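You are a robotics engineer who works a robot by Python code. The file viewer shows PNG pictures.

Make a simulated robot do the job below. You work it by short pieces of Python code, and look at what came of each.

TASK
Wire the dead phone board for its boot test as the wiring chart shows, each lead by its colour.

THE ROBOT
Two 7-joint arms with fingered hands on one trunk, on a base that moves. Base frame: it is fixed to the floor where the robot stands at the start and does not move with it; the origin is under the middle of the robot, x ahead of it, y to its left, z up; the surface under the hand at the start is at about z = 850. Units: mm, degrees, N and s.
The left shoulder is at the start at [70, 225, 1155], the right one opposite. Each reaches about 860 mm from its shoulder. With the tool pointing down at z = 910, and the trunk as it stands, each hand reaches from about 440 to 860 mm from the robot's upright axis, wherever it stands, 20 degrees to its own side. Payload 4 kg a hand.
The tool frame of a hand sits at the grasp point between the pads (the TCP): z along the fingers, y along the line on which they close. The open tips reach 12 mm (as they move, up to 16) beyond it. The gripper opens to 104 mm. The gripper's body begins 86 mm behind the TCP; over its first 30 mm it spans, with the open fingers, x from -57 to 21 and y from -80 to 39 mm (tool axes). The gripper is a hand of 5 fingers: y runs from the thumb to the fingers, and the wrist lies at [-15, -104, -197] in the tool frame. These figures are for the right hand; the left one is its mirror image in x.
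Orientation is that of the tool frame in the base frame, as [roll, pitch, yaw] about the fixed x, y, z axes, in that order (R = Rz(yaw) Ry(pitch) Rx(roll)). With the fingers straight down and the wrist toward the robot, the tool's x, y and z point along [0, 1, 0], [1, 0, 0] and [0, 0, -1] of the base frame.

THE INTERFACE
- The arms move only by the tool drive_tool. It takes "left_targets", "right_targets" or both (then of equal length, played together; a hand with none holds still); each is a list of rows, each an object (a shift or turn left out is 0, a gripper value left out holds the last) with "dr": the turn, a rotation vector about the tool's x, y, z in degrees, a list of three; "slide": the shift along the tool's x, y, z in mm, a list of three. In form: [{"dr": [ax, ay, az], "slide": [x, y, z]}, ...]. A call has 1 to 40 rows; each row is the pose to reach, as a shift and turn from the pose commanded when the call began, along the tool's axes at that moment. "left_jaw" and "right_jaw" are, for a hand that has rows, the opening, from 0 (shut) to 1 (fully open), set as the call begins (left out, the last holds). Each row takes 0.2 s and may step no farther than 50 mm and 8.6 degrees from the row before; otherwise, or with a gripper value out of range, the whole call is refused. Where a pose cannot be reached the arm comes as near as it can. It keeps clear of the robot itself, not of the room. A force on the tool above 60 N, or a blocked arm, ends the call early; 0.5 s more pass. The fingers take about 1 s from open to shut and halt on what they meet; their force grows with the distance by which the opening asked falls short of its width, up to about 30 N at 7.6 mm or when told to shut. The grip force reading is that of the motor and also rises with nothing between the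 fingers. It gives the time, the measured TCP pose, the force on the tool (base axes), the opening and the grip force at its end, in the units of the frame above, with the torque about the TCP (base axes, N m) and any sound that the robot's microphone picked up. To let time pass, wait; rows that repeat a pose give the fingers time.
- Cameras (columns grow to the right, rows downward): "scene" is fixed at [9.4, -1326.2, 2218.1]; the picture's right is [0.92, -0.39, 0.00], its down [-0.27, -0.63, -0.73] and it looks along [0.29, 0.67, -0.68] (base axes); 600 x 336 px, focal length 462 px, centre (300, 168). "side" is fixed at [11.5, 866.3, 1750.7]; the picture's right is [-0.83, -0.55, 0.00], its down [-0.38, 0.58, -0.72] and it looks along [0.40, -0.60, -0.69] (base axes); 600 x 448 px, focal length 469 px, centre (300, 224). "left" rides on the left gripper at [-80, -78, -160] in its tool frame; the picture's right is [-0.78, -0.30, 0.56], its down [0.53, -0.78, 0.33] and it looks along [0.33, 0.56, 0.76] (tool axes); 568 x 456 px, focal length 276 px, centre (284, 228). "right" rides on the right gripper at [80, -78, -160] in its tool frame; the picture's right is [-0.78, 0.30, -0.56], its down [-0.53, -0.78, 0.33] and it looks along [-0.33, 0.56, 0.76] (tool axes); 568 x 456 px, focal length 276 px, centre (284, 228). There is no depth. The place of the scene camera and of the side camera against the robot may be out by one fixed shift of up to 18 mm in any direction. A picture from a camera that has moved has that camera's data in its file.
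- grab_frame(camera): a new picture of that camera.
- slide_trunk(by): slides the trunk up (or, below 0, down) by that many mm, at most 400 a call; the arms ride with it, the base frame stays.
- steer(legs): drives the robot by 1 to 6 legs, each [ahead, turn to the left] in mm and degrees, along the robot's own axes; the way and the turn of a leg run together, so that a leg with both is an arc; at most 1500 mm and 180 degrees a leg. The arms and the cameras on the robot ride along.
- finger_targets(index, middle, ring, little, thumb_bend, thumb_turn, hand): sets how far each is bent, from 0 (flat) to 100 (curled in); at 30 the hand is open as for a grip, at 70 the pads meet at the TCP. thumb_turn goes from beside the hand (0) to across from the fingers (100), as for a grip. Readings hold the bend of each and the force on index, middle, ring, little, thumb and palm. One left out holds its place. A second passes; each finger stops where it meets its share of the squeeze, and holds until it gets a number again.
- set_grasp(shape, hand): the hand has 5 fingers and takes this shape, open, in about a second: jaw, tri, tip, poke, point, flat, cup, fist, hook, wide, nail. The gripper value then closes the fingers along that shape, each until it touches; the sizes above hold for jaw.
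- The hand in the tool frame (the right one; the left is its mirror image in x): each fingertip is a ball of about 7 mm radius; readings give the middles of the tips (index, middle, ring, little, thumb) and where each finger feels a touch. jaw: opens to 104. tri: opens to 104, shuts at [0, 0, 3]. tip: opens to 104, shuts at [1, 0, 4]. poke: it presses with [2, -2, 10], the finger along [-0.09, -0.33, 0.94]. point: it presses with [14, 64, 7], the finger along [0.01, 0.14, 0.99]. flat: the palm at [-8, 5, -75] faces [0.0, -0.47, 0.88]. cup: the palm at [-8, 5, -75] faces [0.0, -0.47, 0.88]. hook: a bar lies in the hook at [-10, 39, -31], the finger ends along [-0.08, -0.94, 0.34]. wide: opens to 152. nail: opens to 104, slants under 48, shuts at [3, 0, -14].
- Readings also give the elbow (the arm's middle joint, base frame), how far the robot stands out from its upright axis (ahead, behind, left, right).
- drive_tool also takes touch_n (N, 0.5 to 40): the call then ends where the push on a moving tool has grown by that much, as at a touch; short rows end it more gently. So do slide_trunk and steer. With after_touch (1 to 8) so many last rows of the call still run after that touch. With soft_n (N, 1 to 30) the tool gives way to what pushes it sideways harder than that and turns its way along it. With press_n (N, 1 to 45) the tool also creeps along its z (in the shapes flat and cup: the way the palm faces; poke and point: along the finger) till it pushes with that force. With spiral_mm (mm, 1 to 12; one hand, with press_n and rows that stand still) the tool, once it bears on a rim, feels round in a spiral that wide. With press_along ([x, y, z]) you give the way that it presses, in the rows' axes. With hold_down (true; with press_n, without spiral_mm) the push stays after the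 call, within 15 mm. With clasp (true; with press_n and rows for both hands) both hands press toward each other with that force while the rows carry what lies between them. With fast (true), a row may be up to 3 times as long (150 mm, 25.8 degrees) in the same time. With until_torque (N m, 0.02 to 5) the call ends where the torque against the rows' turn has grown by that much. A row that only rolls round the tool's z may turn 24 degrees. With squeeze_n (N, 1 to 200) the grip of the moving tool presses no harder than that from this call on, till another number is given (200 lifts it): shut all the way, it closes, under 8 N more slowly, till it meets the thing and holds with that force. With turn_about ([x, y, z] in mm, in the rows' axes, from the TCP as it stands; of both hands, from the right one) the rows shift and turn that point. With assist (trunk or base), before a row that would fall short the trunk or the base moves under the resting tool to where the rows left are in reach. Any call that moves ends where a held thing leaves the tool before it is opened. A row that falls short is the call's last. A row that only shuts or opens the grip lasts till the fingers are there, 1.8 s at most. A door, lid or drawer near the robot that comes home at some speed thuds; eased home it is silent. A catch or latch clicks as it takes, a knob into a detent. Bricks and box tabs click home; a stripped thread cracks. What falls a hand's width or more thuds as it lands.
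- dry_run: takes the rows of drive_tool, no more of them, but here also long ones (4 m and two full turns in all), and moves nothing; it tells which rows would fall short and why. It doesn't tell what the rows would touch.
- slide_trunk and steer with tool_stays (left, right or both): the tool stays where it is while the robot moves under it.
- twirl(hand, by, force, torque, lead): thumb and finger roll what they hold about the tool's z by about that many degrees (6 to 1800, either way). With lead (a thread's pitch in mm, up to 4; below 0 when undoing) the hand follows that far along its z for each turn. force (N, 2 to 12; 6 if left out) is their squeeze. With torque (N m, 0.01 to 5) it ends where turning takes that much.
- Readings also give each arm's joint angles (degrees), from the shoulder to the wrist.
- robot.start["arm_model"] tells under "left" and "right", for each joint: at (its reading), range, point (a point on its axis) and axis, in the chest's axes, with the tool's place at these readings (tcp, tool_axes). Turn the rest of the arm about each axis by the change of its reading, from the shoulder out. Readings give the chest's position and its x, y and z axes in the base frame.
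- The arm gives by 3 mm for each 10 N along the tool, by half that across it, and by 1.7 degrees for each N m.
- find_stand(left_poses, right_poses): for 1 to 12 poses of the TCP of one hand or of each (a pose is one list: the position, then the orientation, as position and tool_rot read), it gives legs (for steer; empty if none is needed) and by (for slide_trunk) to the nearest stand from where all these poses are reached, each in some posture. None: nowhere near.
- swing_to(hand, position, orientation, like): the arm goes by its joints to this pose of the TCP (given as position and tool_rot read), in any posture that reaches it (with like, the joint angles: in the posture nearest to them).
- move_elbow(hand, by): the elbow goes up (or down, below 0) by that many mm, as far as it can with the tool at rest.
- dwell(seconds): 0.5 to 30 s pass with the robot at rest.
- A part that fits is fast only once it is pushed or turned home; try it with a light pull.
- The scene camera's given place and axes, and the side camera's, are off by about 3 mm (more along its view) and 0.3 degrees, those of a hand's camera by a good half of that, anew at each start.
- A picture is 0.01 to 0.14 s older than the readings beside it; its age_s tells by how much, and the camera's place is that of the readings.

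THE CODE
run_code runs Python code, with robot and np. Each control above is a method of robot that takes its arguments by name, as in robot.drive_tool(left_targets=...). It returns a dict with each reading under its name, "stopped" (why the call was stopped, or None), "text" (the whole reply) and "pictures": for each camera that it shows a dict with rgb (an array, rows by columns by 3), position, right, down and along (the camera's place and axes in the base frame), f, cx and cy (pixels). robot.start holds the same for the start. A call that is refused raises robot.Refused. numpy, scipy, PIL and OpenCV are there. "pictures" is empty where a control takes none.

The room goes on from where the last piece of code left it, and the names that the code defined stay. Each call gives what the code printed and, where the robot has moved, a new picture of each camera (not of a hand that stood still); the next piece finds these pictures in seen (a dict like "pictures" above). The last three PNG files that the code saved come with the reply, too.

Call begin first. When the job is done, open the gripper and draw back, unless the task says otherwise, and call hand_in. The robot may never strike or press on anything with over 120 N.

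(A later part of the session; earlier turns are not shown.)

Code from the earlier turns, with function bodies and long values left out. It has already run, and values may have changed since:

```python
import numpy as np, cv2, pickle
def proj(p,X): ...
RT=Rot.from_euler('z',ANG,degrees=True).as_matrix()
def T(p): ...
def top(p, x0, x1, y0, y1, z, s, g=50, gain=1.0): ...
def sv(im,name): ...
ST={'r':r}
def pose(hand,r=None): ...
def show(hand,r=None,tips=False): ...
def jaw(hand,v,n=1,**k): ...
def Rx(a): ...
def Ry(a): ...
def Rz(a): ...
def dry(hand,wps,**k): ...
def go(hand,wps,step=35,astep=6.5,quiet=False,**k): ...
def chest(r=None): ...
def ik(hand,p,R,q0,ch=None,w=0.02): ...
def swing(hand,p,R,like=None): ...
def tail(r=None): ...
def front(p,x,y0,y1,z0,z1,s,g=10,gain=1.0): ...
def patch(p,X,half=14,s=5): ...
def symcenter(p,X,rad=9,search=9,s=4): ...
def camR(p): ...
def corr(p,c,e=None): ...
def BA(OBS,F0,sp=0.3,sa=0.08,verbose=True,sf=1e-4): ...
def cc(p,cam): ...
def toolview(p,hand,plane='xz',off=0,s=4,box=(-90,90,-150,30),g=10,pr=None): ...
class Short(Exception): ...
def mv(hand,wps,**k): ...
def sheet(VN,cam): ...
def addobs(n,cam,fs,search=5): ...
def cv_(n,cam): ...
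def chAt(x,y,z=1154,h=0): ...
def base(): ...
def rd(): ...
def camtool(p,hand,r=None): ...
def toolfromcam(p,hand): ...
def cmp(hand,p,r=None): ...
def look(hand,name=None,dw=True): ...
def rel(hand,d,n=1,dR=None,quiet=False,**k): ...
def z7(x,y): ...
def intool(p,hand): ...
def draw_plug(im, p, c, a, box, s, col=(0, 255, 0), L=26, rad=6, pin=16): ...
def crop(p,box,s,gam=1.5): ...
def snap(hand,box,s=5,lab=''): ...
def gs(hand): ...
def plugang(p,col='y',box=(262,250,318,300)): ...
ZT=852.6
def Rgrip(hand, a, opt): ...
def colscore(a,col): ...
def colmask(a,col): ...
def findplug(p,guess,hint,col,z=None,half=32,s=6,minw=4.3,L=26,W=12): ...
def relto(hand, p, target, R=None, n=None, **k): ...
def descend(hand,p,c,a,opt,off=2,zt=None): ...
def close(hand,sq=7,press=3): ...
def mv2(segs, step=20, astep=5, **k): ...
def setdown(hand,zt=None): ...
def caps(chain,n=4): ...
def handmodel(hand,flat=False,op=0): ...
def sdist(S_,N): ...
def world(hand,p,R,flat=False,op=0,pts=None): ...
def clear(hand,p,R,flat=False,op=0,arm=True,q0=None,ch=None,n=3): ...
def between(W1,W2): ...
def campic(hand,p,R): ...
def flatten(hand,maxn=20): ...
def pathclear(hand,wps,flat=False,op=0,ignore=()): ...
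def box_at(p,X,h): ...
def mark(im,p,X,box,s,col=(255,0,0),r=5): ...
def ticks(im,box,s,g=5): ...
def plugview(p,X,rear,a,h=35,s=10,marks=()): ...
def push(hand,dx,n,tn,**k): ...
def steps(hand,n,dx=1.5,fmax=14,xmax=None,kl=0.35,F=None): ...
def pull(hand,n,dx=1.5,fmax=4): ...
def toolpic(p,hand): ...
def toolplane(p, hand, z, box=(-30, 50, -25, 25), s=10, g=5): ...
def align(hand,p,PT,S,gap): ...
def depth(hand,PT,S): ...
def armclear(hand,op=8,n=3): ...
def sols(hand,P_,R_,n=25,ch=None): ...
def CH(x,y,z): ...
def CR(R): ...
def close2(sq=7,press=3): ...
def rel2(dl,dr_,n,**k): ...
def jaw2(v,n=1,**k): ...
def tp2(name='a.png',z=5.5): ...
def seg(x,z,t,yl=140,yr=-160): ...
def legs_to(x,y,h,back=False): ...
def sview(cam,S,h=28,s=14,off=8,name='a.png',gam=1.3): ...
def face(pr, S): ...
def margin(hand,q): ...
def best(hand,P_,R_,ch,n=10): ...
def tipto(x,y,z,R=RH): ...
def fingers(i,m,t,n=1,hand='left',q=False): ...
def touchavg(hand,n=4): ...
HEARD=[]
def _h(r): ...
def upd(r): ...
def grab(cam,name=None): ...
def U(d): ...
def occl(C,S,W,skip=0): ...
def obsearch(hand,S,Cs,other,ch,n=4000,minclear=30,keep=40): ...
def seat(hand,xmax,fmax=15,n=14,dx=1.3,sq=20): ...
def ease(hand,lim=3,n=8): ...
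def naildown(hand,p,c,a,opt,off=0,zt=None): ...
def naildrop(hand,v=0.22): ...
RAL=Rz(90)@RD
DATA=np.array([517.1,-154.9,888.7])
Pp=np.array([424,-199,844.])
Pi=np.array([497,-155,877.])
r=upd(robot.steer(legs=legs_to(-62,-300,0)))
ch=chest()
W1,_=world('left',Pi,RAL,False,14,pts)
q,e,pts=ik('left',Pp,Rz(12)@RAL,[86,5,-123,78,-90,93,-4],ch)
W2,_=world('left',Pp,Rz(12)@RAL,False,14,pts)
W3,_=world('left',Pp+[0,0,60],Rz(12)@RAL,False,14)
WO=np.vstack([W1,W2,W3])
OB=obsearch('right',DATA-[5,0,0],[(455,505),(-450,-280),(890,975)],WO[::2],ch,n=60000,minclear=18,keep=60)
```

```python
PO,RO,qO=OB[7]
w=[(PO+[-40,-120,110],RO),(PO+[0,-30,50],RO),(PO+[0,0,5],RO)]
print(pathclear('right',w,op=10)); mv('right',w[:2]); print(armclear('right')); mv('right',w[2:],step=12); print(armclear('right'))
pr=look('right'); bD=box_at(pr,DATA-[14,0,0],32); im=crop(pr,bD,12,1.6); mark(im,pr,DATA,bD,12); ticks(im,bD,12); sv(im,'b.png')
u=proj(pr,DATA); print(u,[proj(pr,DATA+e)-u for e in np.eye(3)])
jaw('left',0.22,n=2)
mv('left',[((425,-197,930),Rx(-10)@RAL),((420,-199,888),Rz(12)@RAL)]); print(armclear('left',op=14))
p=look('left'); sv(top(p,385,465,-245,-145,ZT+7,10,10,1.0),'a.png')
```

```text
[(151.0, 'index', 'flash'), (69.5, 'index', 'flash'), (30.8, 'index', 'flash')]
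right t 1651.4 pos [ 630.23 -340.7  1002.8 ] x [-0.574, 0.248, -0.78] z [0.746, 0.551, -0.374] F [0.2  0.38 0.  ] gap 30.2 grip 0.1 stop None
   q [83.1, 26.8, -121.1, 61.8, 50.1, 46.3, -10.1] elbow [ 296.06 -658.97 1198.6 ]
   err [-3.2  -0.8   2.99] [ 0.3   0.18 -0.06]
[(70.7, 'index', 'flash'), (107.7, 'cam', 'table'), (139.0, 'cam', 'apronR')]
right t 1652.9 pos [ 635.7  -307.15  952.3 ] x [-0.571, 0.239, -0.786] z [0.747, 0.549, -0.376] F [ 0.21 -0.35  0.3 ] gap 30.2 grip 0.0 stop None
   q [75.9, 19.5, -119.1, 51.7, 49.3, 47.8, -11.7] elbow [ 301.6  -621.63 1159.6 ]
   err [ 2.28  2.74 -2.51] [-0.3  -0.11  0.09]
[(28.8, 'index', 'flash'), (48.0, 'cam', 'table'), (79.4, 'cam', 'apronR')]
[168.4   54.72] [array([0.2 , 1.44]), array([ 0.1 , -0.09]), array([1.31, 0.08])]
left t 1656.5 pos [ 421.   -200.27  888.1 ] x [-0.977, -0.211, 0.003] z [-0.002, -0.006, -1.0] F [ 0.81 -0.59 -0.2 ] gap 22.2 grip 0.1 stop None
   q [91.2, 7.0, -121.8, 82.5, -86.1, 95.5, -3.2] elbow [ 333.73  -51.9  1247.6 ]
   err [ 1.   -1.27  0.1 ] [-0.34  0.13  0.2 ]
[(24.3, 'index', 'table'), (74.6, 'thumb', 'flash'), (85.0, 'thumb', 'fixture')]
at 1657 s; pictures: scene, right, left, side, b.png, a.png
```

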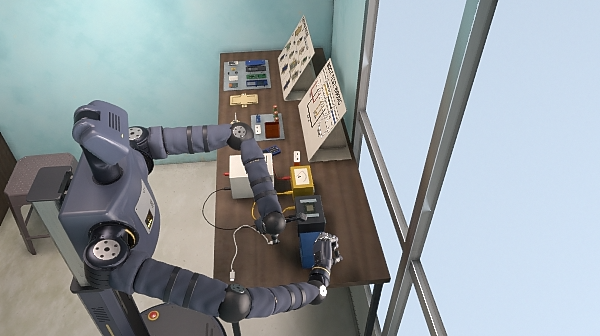

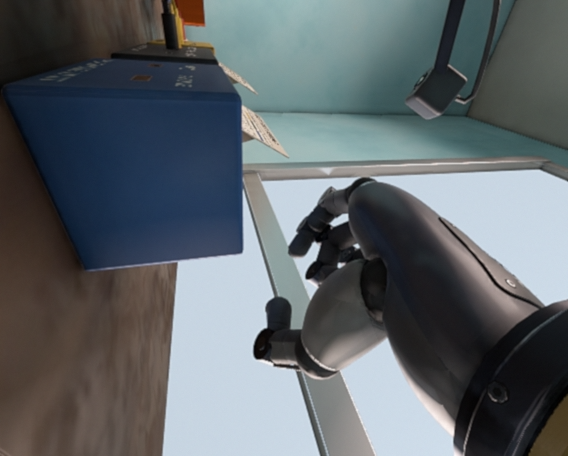

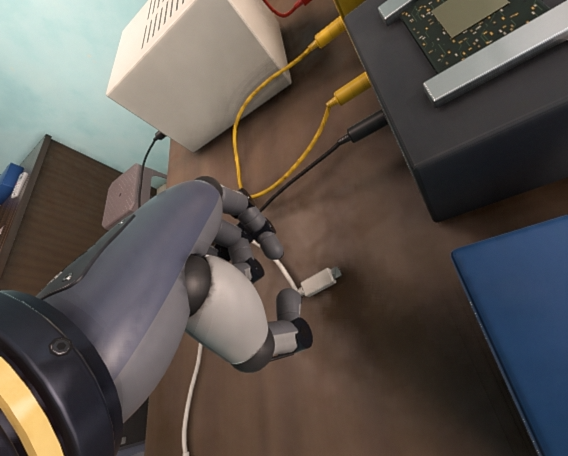

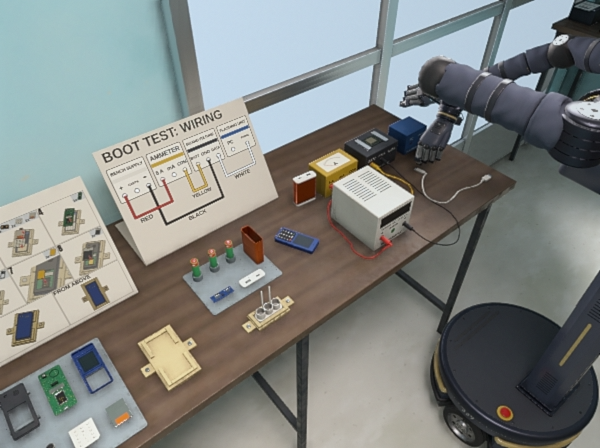

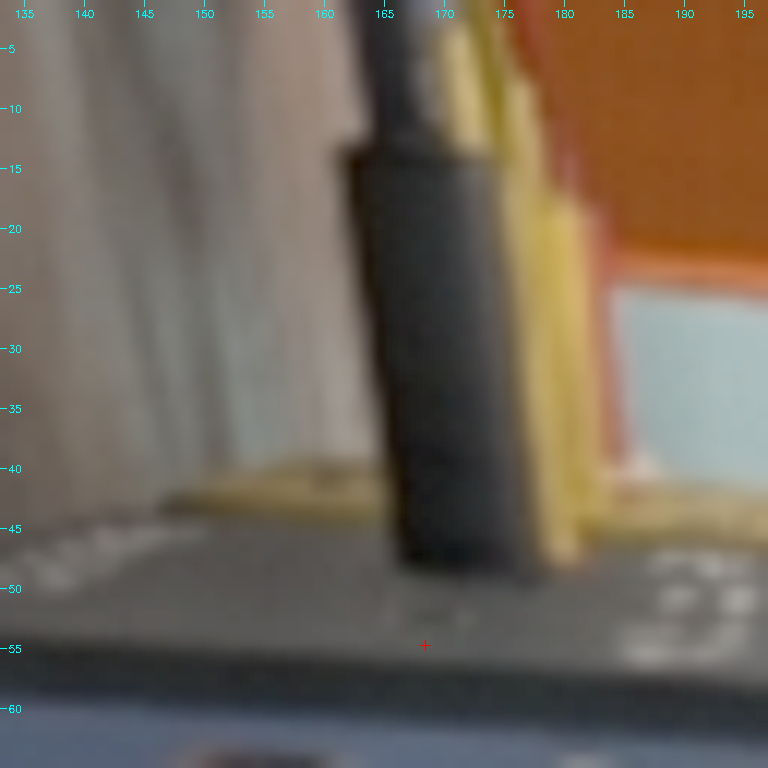

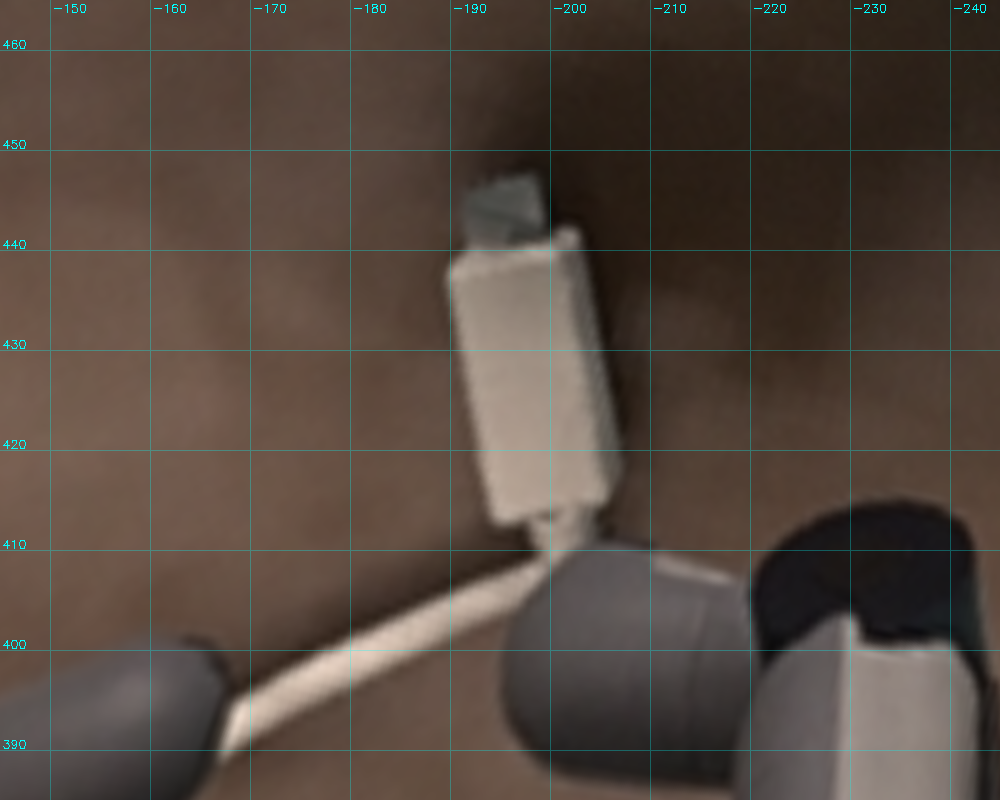

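```python
rel('right',[-20,0,2],2,dR=[0,0,4],quiet=True); print(armclear('right'))
pr=look('right'); bD=box_at(pr,DATA-[14,0,0],32); im=crop(pr,bD,12,1.6); mark(im,pr,DATA,bD,12); ticks(im,bD,12); sv(im,'b.png')
u=proj(pr,DATA); print(u,[proj(pr,DATA+e)-u for e in np.eye(3)])
p=look('left')
naildown('left',p,np.array([426.8,-197.6]),U(9.5),'A',off=1.5)
p=look('left'); zt_=p['tool'][0][2]-(ZT+7); print(p['tool'][0],zt_)
sv(toolplane(p,'left',zt_,(-40,35,-25,30),10),'a.png')
```

```text
[(19.6, 'index', 'flash'), (55.5, 'cam', 'table'), (86.6, 'cam', 'apronR')]
[171.82  94.74] [array([0.17, 1.23]), array([ 0.09, -0.12]), array([1.19, 0.04])]
target [ 423.38 -198.37] at [ 423.68 -199.12  843.1 ]
t 1663.6 gap 22.6 grip 0.0 ff [0.8, 0.0, 0.0, 0.1, 0.0, 0.0] tips [-1.3, 17.8, -14.0] [8.9, -4.0, -47.3] [-1.4, -20.2, -15.5] touch [[-6.3, 14.3, -7.4], None, None, None, None] stopped in row 10 (left hand): the force on the tool changed by as much as was asked; the commanded pose now lies on the row's line, as far along as the tool got
[ 424.16 -198.83  843.25] -16.346944229324322
at 1664 s; pictures: scene, right, left, side, b.png, a.png
```

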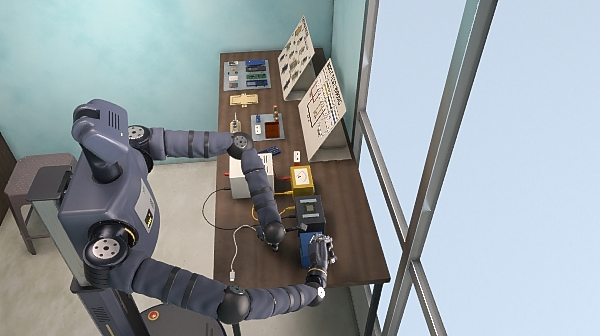

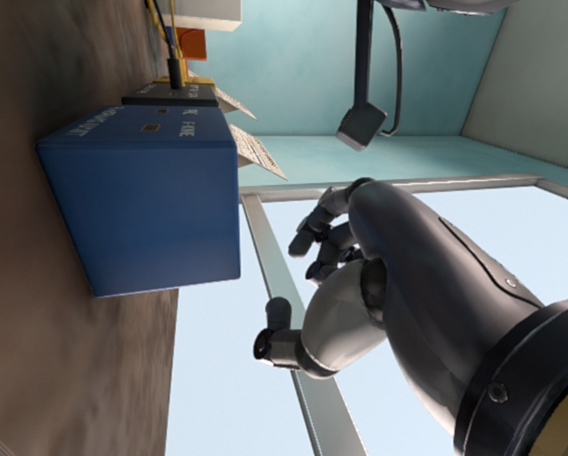

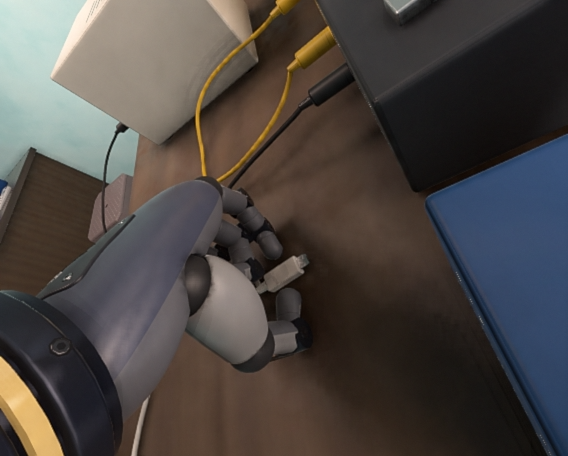

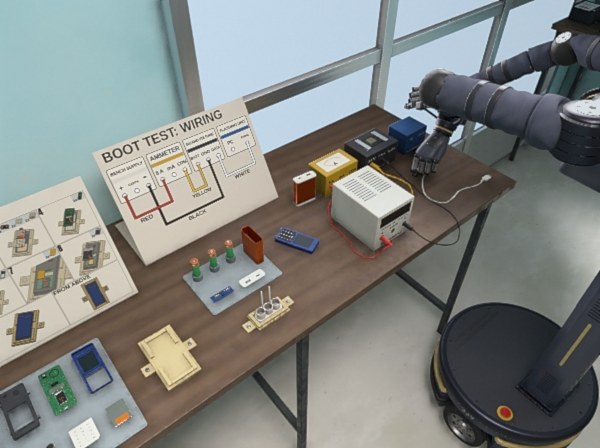

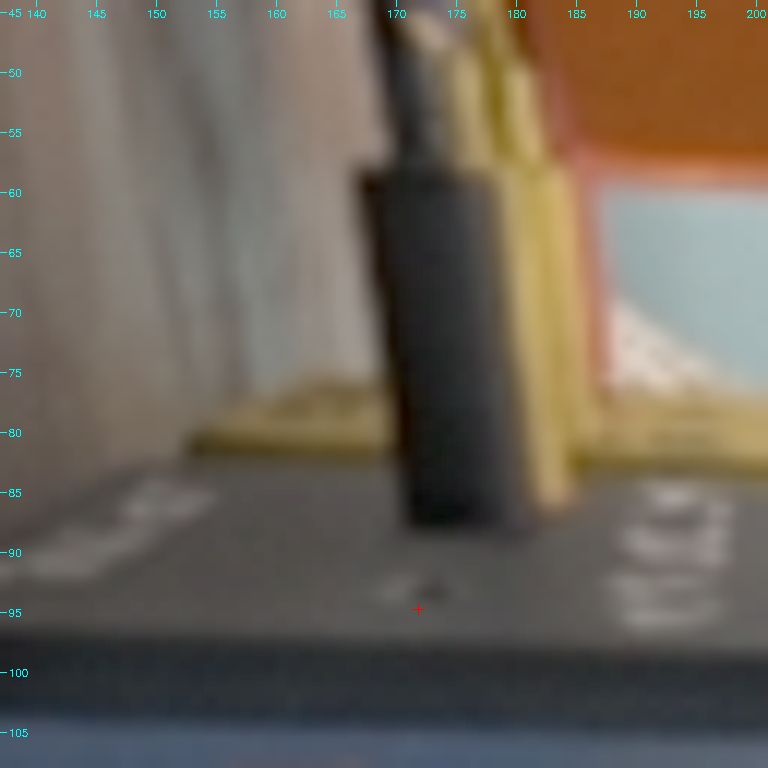

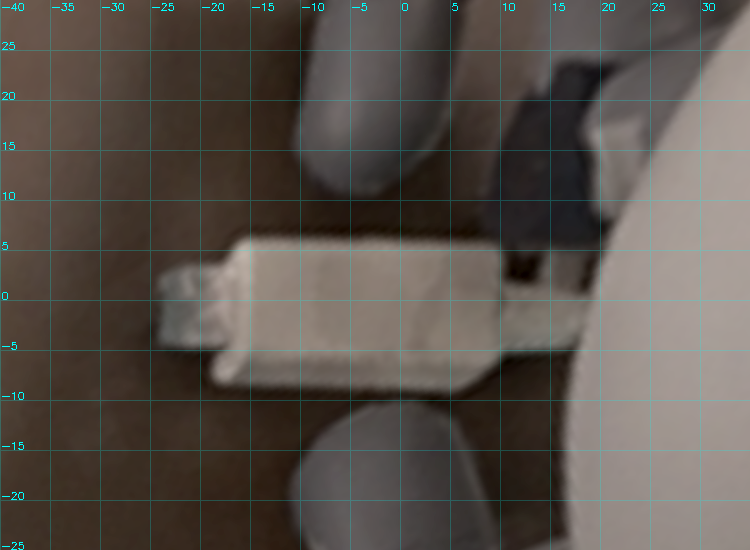

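```python
close('left',5,3); rel('left',[0,0,16],2,quiet=True); gs('left')
PT=np.array([-23.5,-1.8,-12.5]); RI=Rx(2)@RAL
tg=DATA+[-22,0,0]-RI@PT
go('left',[((440,-185,878),Rz(5)@RAL),(tg,RI)],step=12,quiet=True); gs('left')
p=look('left'); P_,R_=p['tool']; print('tip pred',P_+R_@PT-DATA); show('left')
sv(toolplane(p,'left',-12.5,(-35,25,-18,14),14),'a.png')
pr=look('right',dw=False); bD=(140,20,205,105); im=crop(pr,bD,11,1.4); mark(im,pr,P_+R_@PT,bD,11); ticks(im,bD,11); sv(im,'b.png'); print(proj(pr,P_+R_@PT),proj(pr,DATA))
```

```text
t 1666.3 gap 8.3 grip 4.7 ff [6.6, 0.0, 0.1, 0.0, 4.0, 0.0] tips [-4.8, 10.5, -13.6] [8.4, -3.0, -56.7] [-2.8, -13.1, -14.3] touch [[-3.6, 7.9, -9.8], None, None, None, [-2.1, -8.1, -14.2]] None
t 1667.1 gap 7.5 grip 5.0 ff [3.7, 0.0, 0.1, 0.1, 3.7, 0.1] tips [-4.3, 9.8, -12.5] [8.4, -3.0, -56.7] [-2.8, -13.1, -14.3] touch [[-3.1, 4.9, -12.2], None, None, None, [-2.9, -8.3, -12.7]] None
t 1669.0 gap 7.7 grip 4.9 ff [4.5, 0.0, 0.1, 0.1, 4.4, 0.0] tips [-4.0, 10.8, -14.4] [8.4, -3.0, -56.7] [-2.8, -13.1, -14.3] touch [[-1.4, 5.4, -10.2], None, None, None, [-1.6, -7.5, -13.0]] None
tip pred [-21.17   1.26   3.09]
left t 1669.6 pos [ 472.38 -151.69  879.2 ] x [-1.0, -0.003, 0.003] z [-0.004, 0.037, -0.999] F [ 0.74  0.65 -0.4 ] gap 8.2 grip 5.0 stop None
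   q [87.9, 11.3, -121.6, 77.6, -99.3, 94.8, -20.2] elbow [ 333.27  -27.54 1233.1 ]
[174.06  68.48] [173.79  95.49]
at 1670 s; pictures: scene, left, side, a.png, b.png
```

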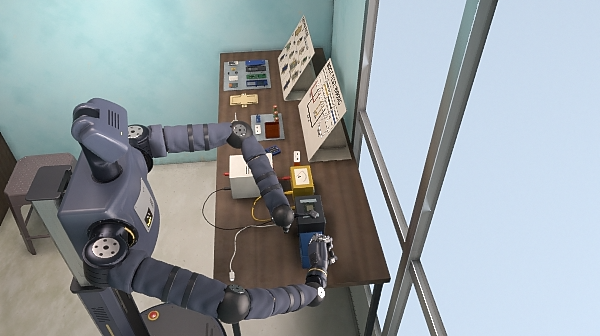

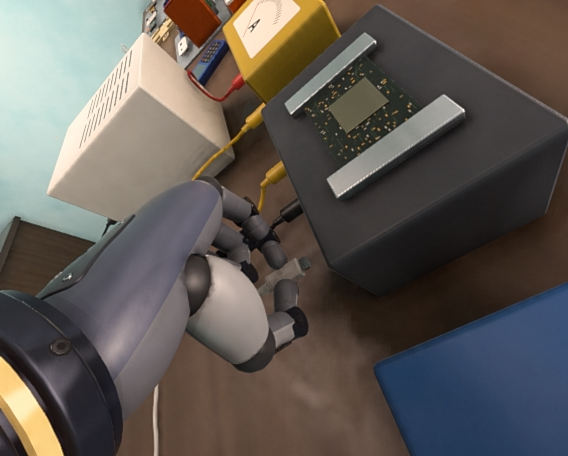

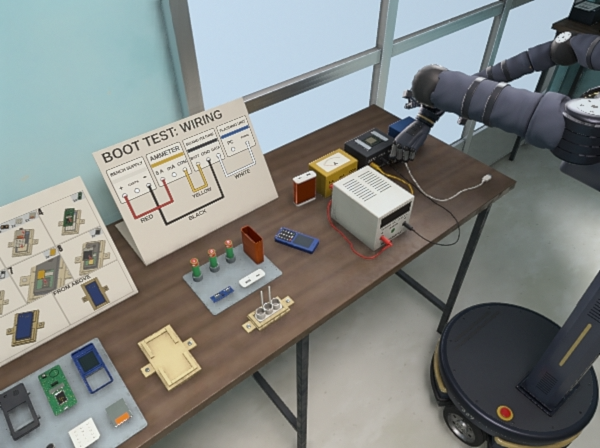

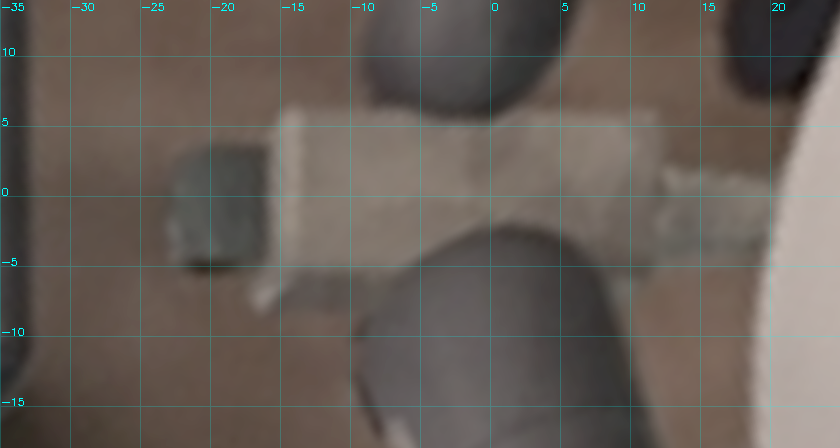

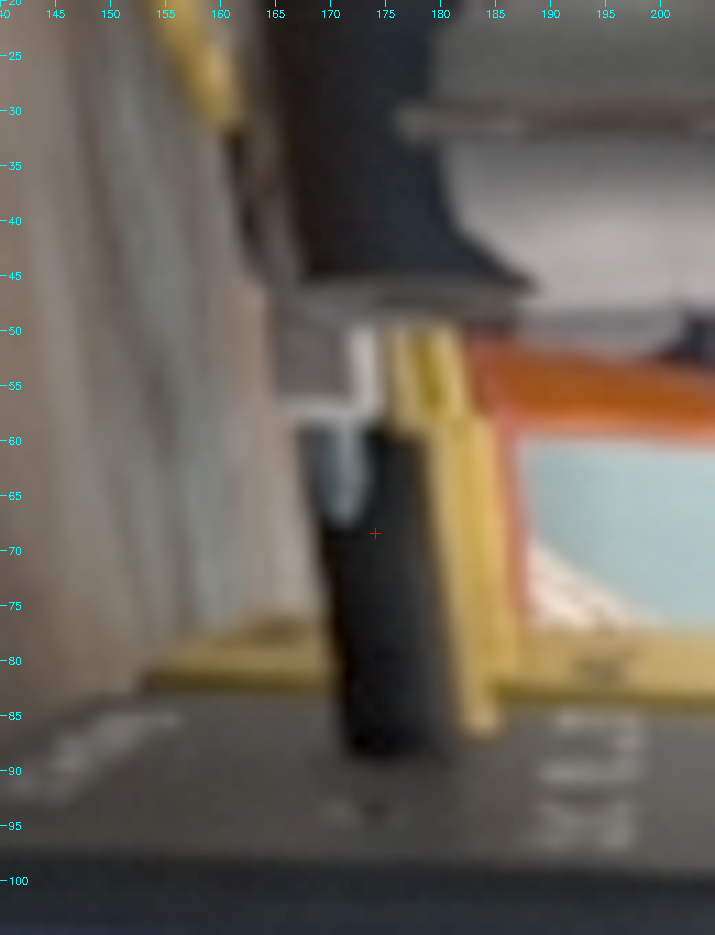

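```python
sv(top(p,465,520,-185,-95,889.5,12,5,1.6),'a.png')
sv(top(p,500,545,-200,-150,929,16,5,1.6),'b.png')
```

```text
at 1670 s; pictures: a.png, b.png
```

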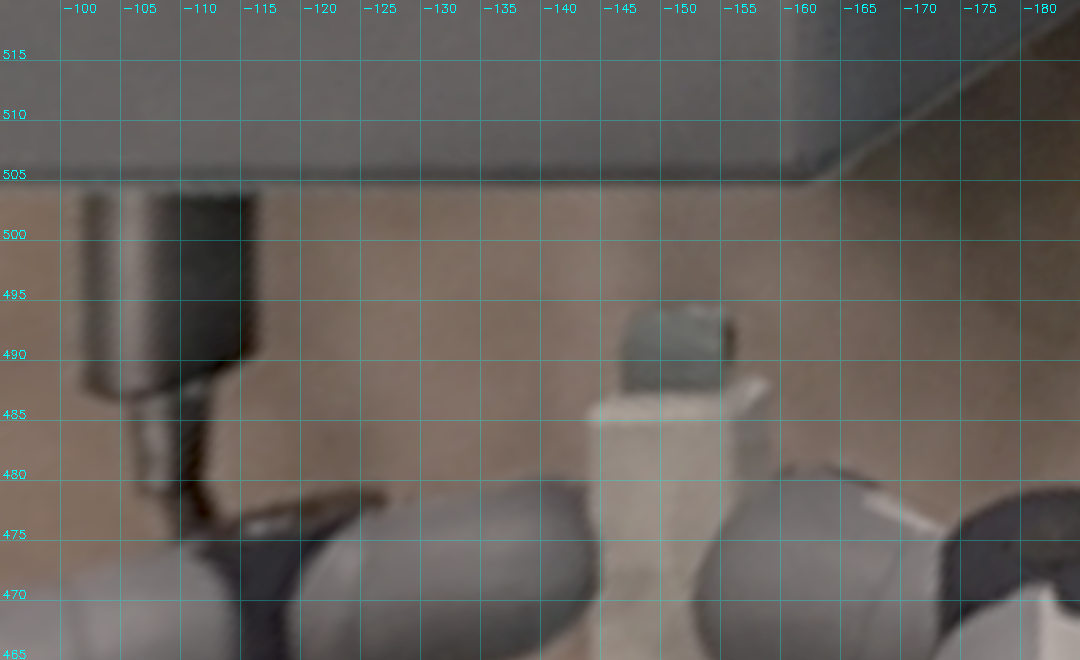

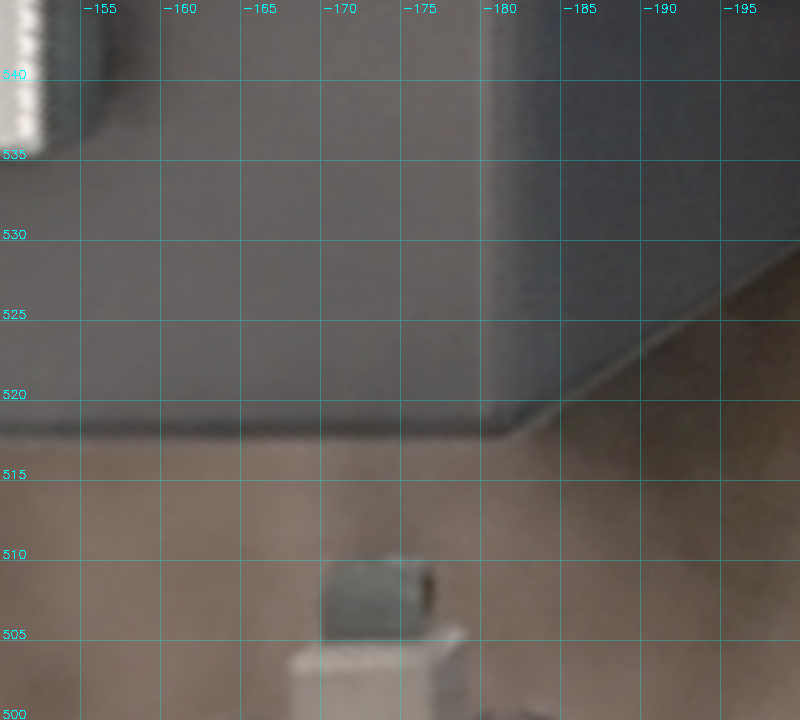

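```python
rel('left',[17,-2.4,-1.0],4,quiet=True); gs('left')
def both():
    global p,pr
    p=look('left'); P_,R_=p['tool']; print('tool',P_,pose('left')[0],'F',RT.T@np.array(ST['r']['left_wrist_force']))
    sv(top(p,465,515,-175,-95,889.0,12,5,1.6),'a.png')
    pr=look('right',dw=False); bD=(155,62,195,102); im=crop(pr,bD,18,1.6); ticks(im,bD,18); sv(im,'b.png')
both()
```

```text
t 1670.8 gap 8.2 grip 5.2 ff [4.7, 0.0, 0.0, 0.0, 4.7, 0.1] tips [-2.9, 10.7, -13.0] [8.4, -3.0, -56.7] [-2.8, -13.1, -14.3] touch [[-2.4, 5.2, -10.8], None, None, None, [-2.5, -8.1, -13.6]] None
tool [ 488.53 -153.28  878.12] [ 488.07 -153.3   877.8 ] F [-0.75  0.39 -0.2 ]
at 1672 s; pictures: scene, left, side, a.png, b.png
```

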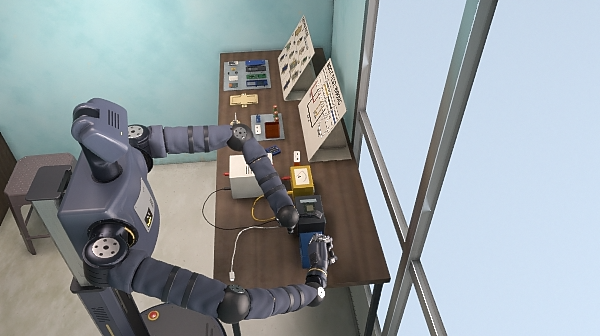

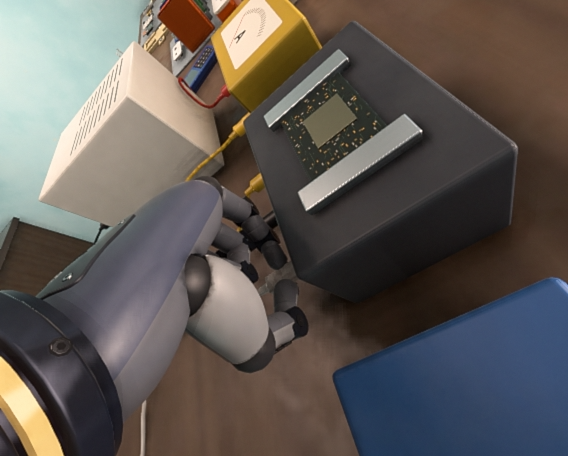

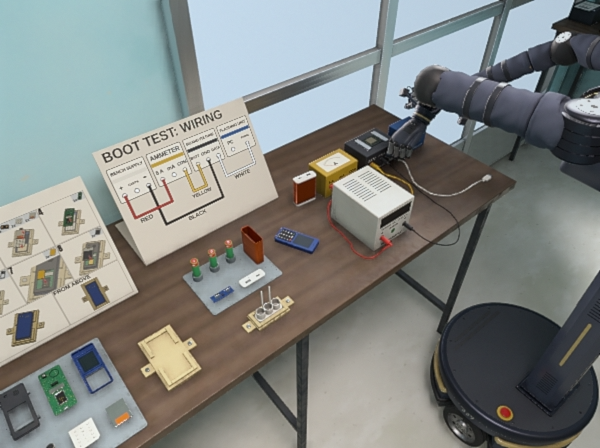

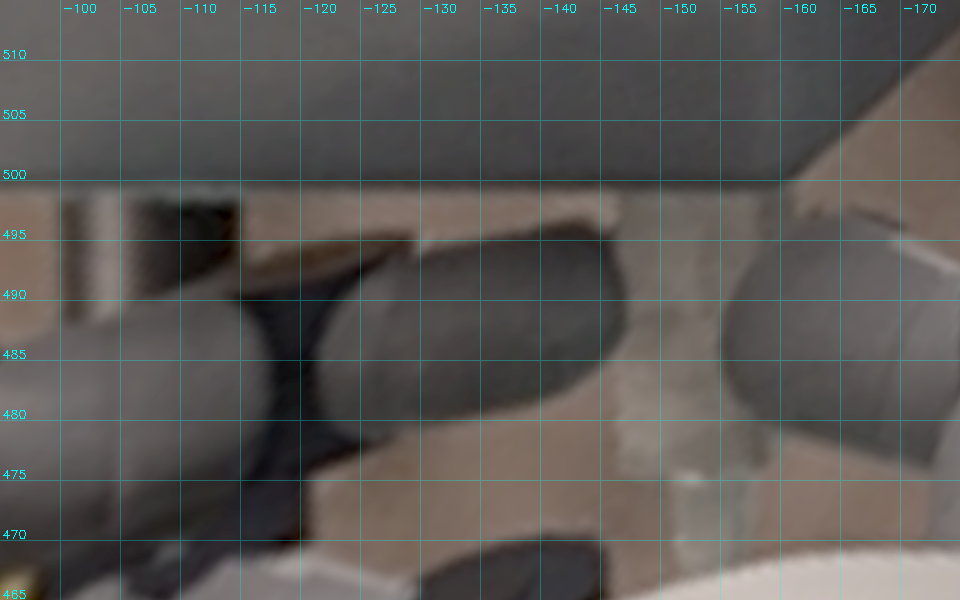

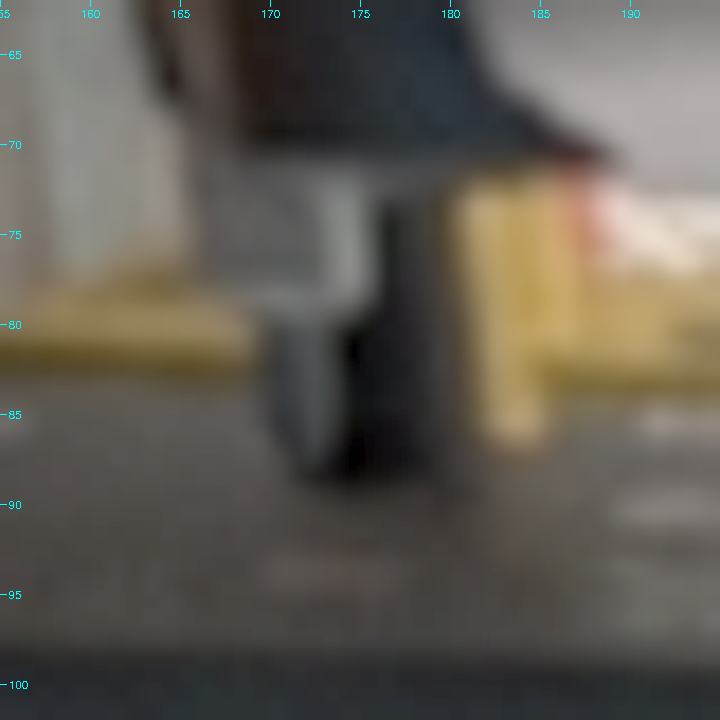

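```python
rel('left',[2,0.3,0.2],1,quiet=True)
steps('left',8,1.2,3.2,xmax=498.5,kl=0.15); gs('left')
both()
```

```text
0 [ 490.63 -154.8   877.2 ] F [-0.88  0.14  0.2 ] ff [4.6, 0.0, 4.8] tipx -3.7 8.4 -1.9 [] 
1 [ 493.51 -152.96  876.  ] F [-0.12  0.38  0.2 ] ff [4.7, 0.1, 4.8] tipx -3.7 8.4 -1.9 [] 
2 [ 493.8  -152.87  877.9 ] F [ 0.39  0.44 -0.5 ] ff [4.7, 0.0, 4.8] tipx -3.7 8.4 -1.9 [] 
3 [ 494.09 -152.47  876.1 ] F [-1.1  -1.18 -0.6 ] ff [4.9, 0.0, 4.8] tipx -3.7 8.4 -1.9 [] 
4 [ 494.63 -152.51  876.1 ] F [-1.37 -0.64  0.3 ] ff [4.5, 0.0, 4.6] tipx -3.7 8.4 -1.3 [] 
5 [ 495.8  -154.24  878.4 ] F [-3.94  0.55  0.  ] ff [4.8, 0.0, 4.5] tipx -3.7 8.4 -1.6 [] 
t 1675.2 gap 7.2 grip 4.3 ff [4.8, 0.0, 0.1, 0.0, 4.5, 0.0] tips [-3.7, 9.6, -12.6] [8.4, -3.0, -56.7] [-1.6, -13.8, -14.6] touch [[-2.3, 5.0, -11.3], None, None, None, [-1.5, -7.8, -13.0]] None
tool [ 496.43 -153.26  878.32] [ 495.73 -154.37  878.4 ] F [-2.89  0.88  0.5 ]
at 1676 s; pictures: scene, left, side, a.png, b.png
```

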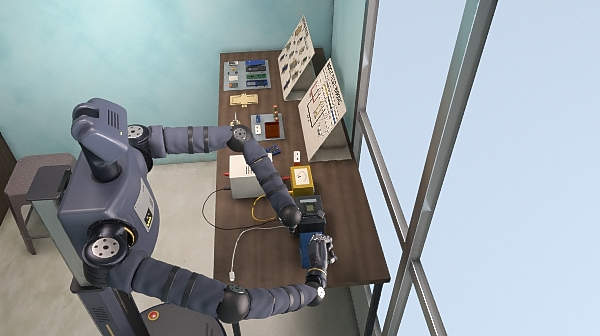

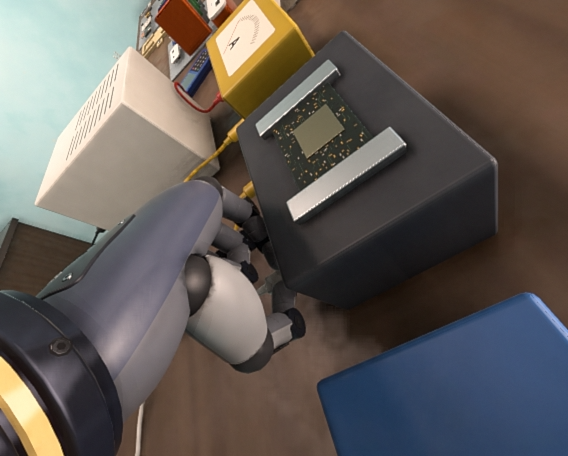

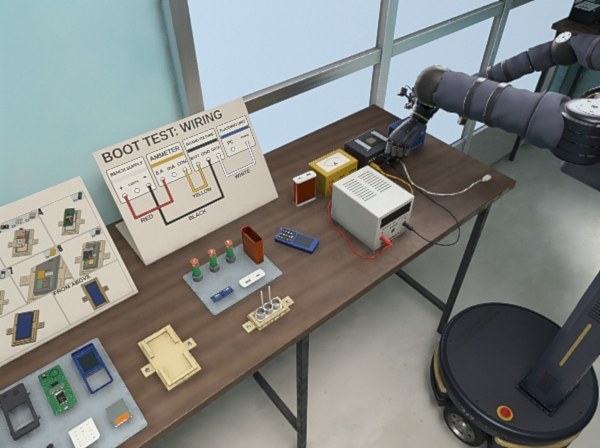

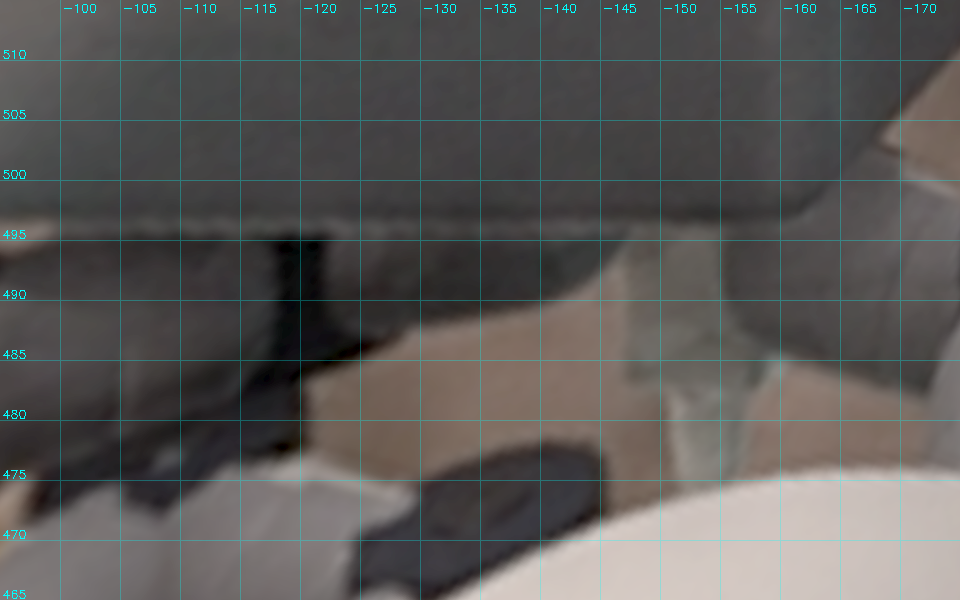

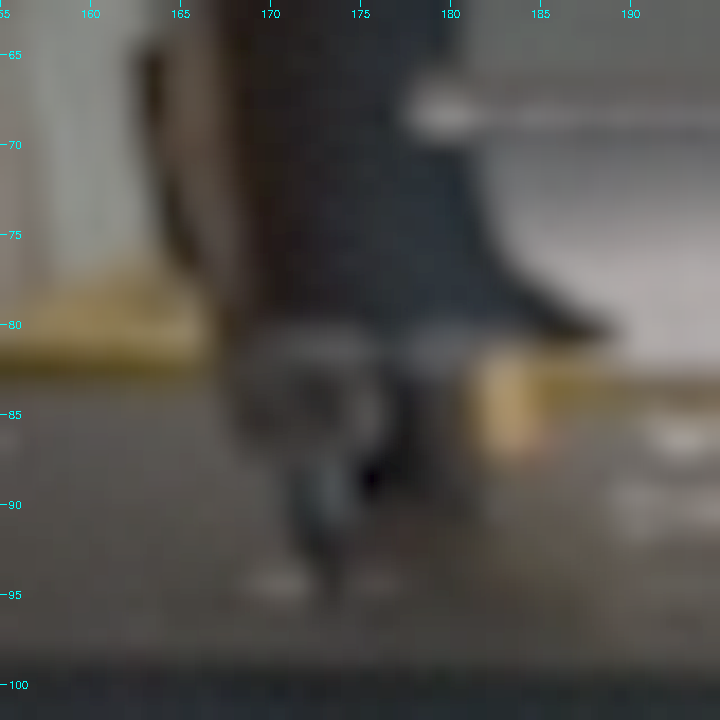

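```python
jaw('left',0,n=3,squeeze_n=8); gs('left')
steps('left',4,1.0,5.5,xmax=500.5,kl=0.15); gs('left')
both()
```

```text
t 1676.7 gap 7.4 grip 7.7 ff [7.7, 0.1, 0.0, 0.1, 6.4, 0.0] tips [-4.3, 9.5, -12.9] [8.6, -2.9, -57.9] [-2.0, -13.1, -15.3] touch [[-1.8, 4.7, -10.1], None, None, None, [-0.8, -7.7, -12.2]] None
0 [ 496.45 -152.99  876.5 ] F [-5.88  0.37  0.9 ] ff [7.5, 0.1, 6.8] tipx -4.3 8.6 -0.6 [] 
t 1677.1 gap 7.0 grip 7.8 ff [7.5, 0.1, 0.1, 0.0, 6.8, 0.0] tips [-4.3, 9.5, -12.9] [8.6, -2.9, -57.9] [-0.6, -12.4, -15.2] touch [[-1.8, 3.5, -10.0], None, None, None, [-1.4, -7.7, -12.3]] None
tool [ 496.68 -153.34  876.71] [ 496.55 -152.96  876.4 ] F [-5.86  1.    0.5 ]
at 1678 s; pictures: scene, side, a.png, b.png
```

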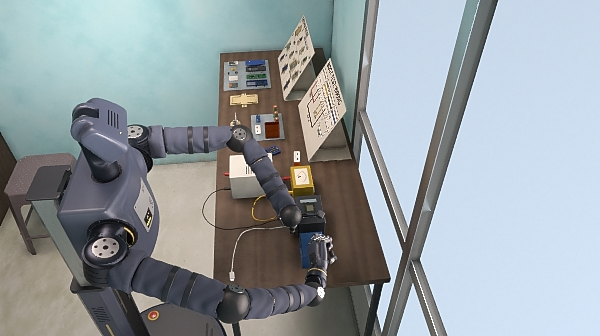

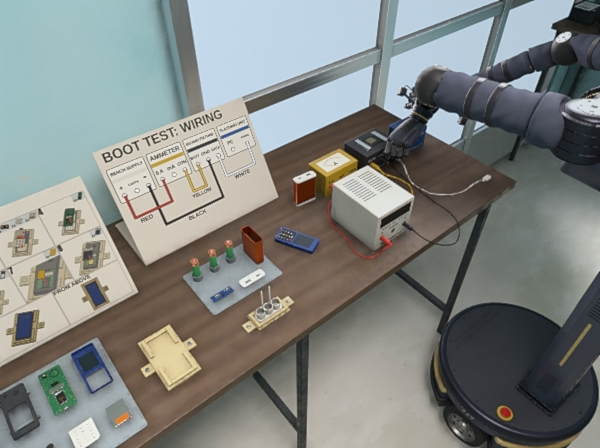

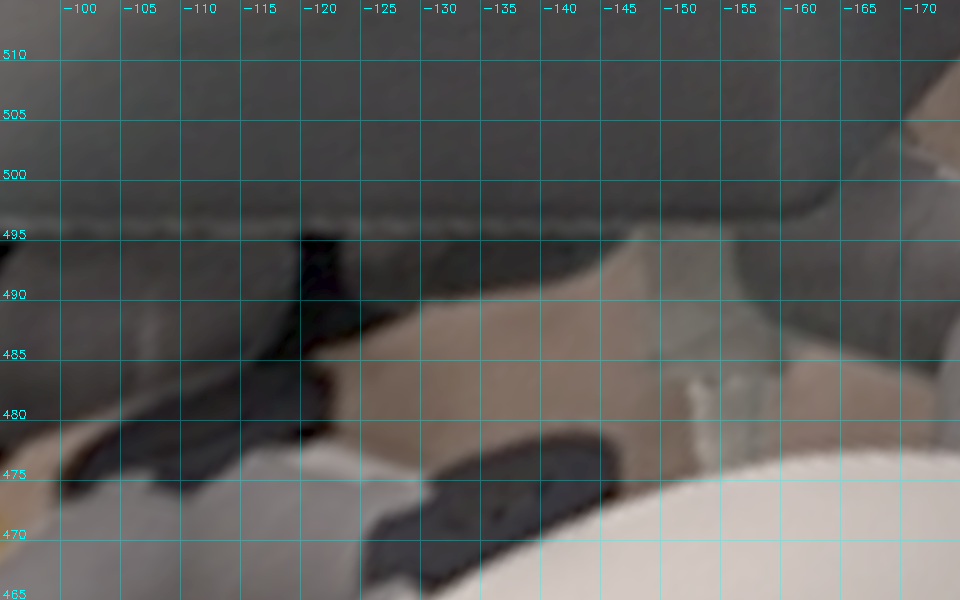

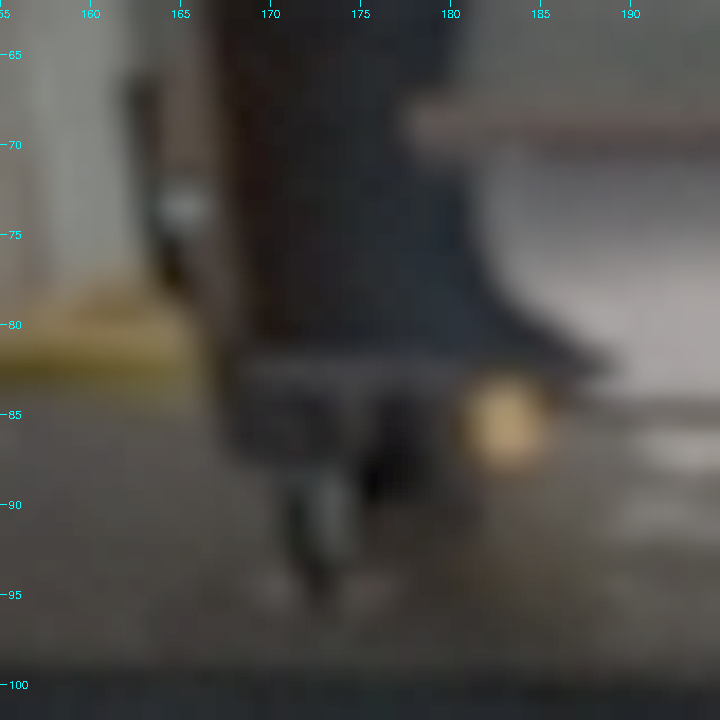

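```python
rel('left',[-1.5,1.2,0.5],1,quiet=True)
jaw('left',0,n=3,squeeze_n=14); gs('left')
n0=len(HEARD)
for i in range(7):
    steps('left',1,1.0,10,kl=0.2)
    F=RT.T@np.array(ST['r']['left_wrist_force'])
    if len(HEARD)>n0 or -F[0]>9.5 or pose('left')[0][0]>503 or ST['r']['left_finger_gap']<3: break
gs('left'); both()
```

```text
t 1679.2 gap 6.3 grip 14.2 ff [12.0, 0.0, 0.0, 0.1, 13.4, 0.0] tips [-4.3, 9.5, -12.9] [8.6, -2.9, -57.9] [-2.5, -13.8, -14.1] touch [[-1.1, 4.1, -8.9], None, None, None, [-0.7, -8.7, -10.6]] None
0 [ 496.04 -153.33  878.1 ] F [-4.89 -0.79  1.5 ] ff [12.0, 0.1, 13.2] tipx -3.7 8.6 -2.5 [] 
0 [ 497.2 -153.7  877.3] F [-5.41 -0.11  0.8 ] ff [11.6, 0.0, 11.8] tipx -3.7 8.6 -2.5 [] 
0 [ 497.52 -153.7   877.2 ] F [-5.56  0.36  0.7 ] ff [11.7, 0.0, 11.7] tipx -3.7 8.6 -2.5 [] 
0 [ 497.01 -153.44  877.9 ] F [-7.71  0.53  0.  ] ff [11.3, 0.1, 11.4] tipx -3.5 8.6 -2.0 [] 
0 [ 499.13 -152.16  878.1 ] F [-7.99  0.76  1.4 ] ff [11.9, 0.1, 10.9] tipx -3.8 8.6 -1.8 [] 
0 [ 500.67 -152.41  878.5 ] F [-8.05  0.63  1.1 ] ff [11.9, 0.0, 11.6] tipx -3.8 8.6 -1.8 [] 
0 [ 500.67 -152.41  878.5 ] F [-8.    1.49  1.1 ] ff [11.9, 0.0, 11.7] tipx -3.8 8.6 -1.8 [] 
t 1683.0 gap 5.5 grip 13.6 ff [11.9, 0.0, 0.0, 0.0, 11.7, 0.0] tips [-3.8, 8.8, -12.9] [8.6, -2.9, -57.9] [-1.8, -12.6, -15.7] touch [[-1.9, 3.6, -8.5], None, None, None, [-0.7, -8.0, -9.1]] None
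tool [ 500.71 -152.31  879.3 ] [ 500.67 -152.41  878.5 ] F [-8.24  0.57  1.7 ]
at 1684 s; pictures: scene, left, side, a.png, b.png
```

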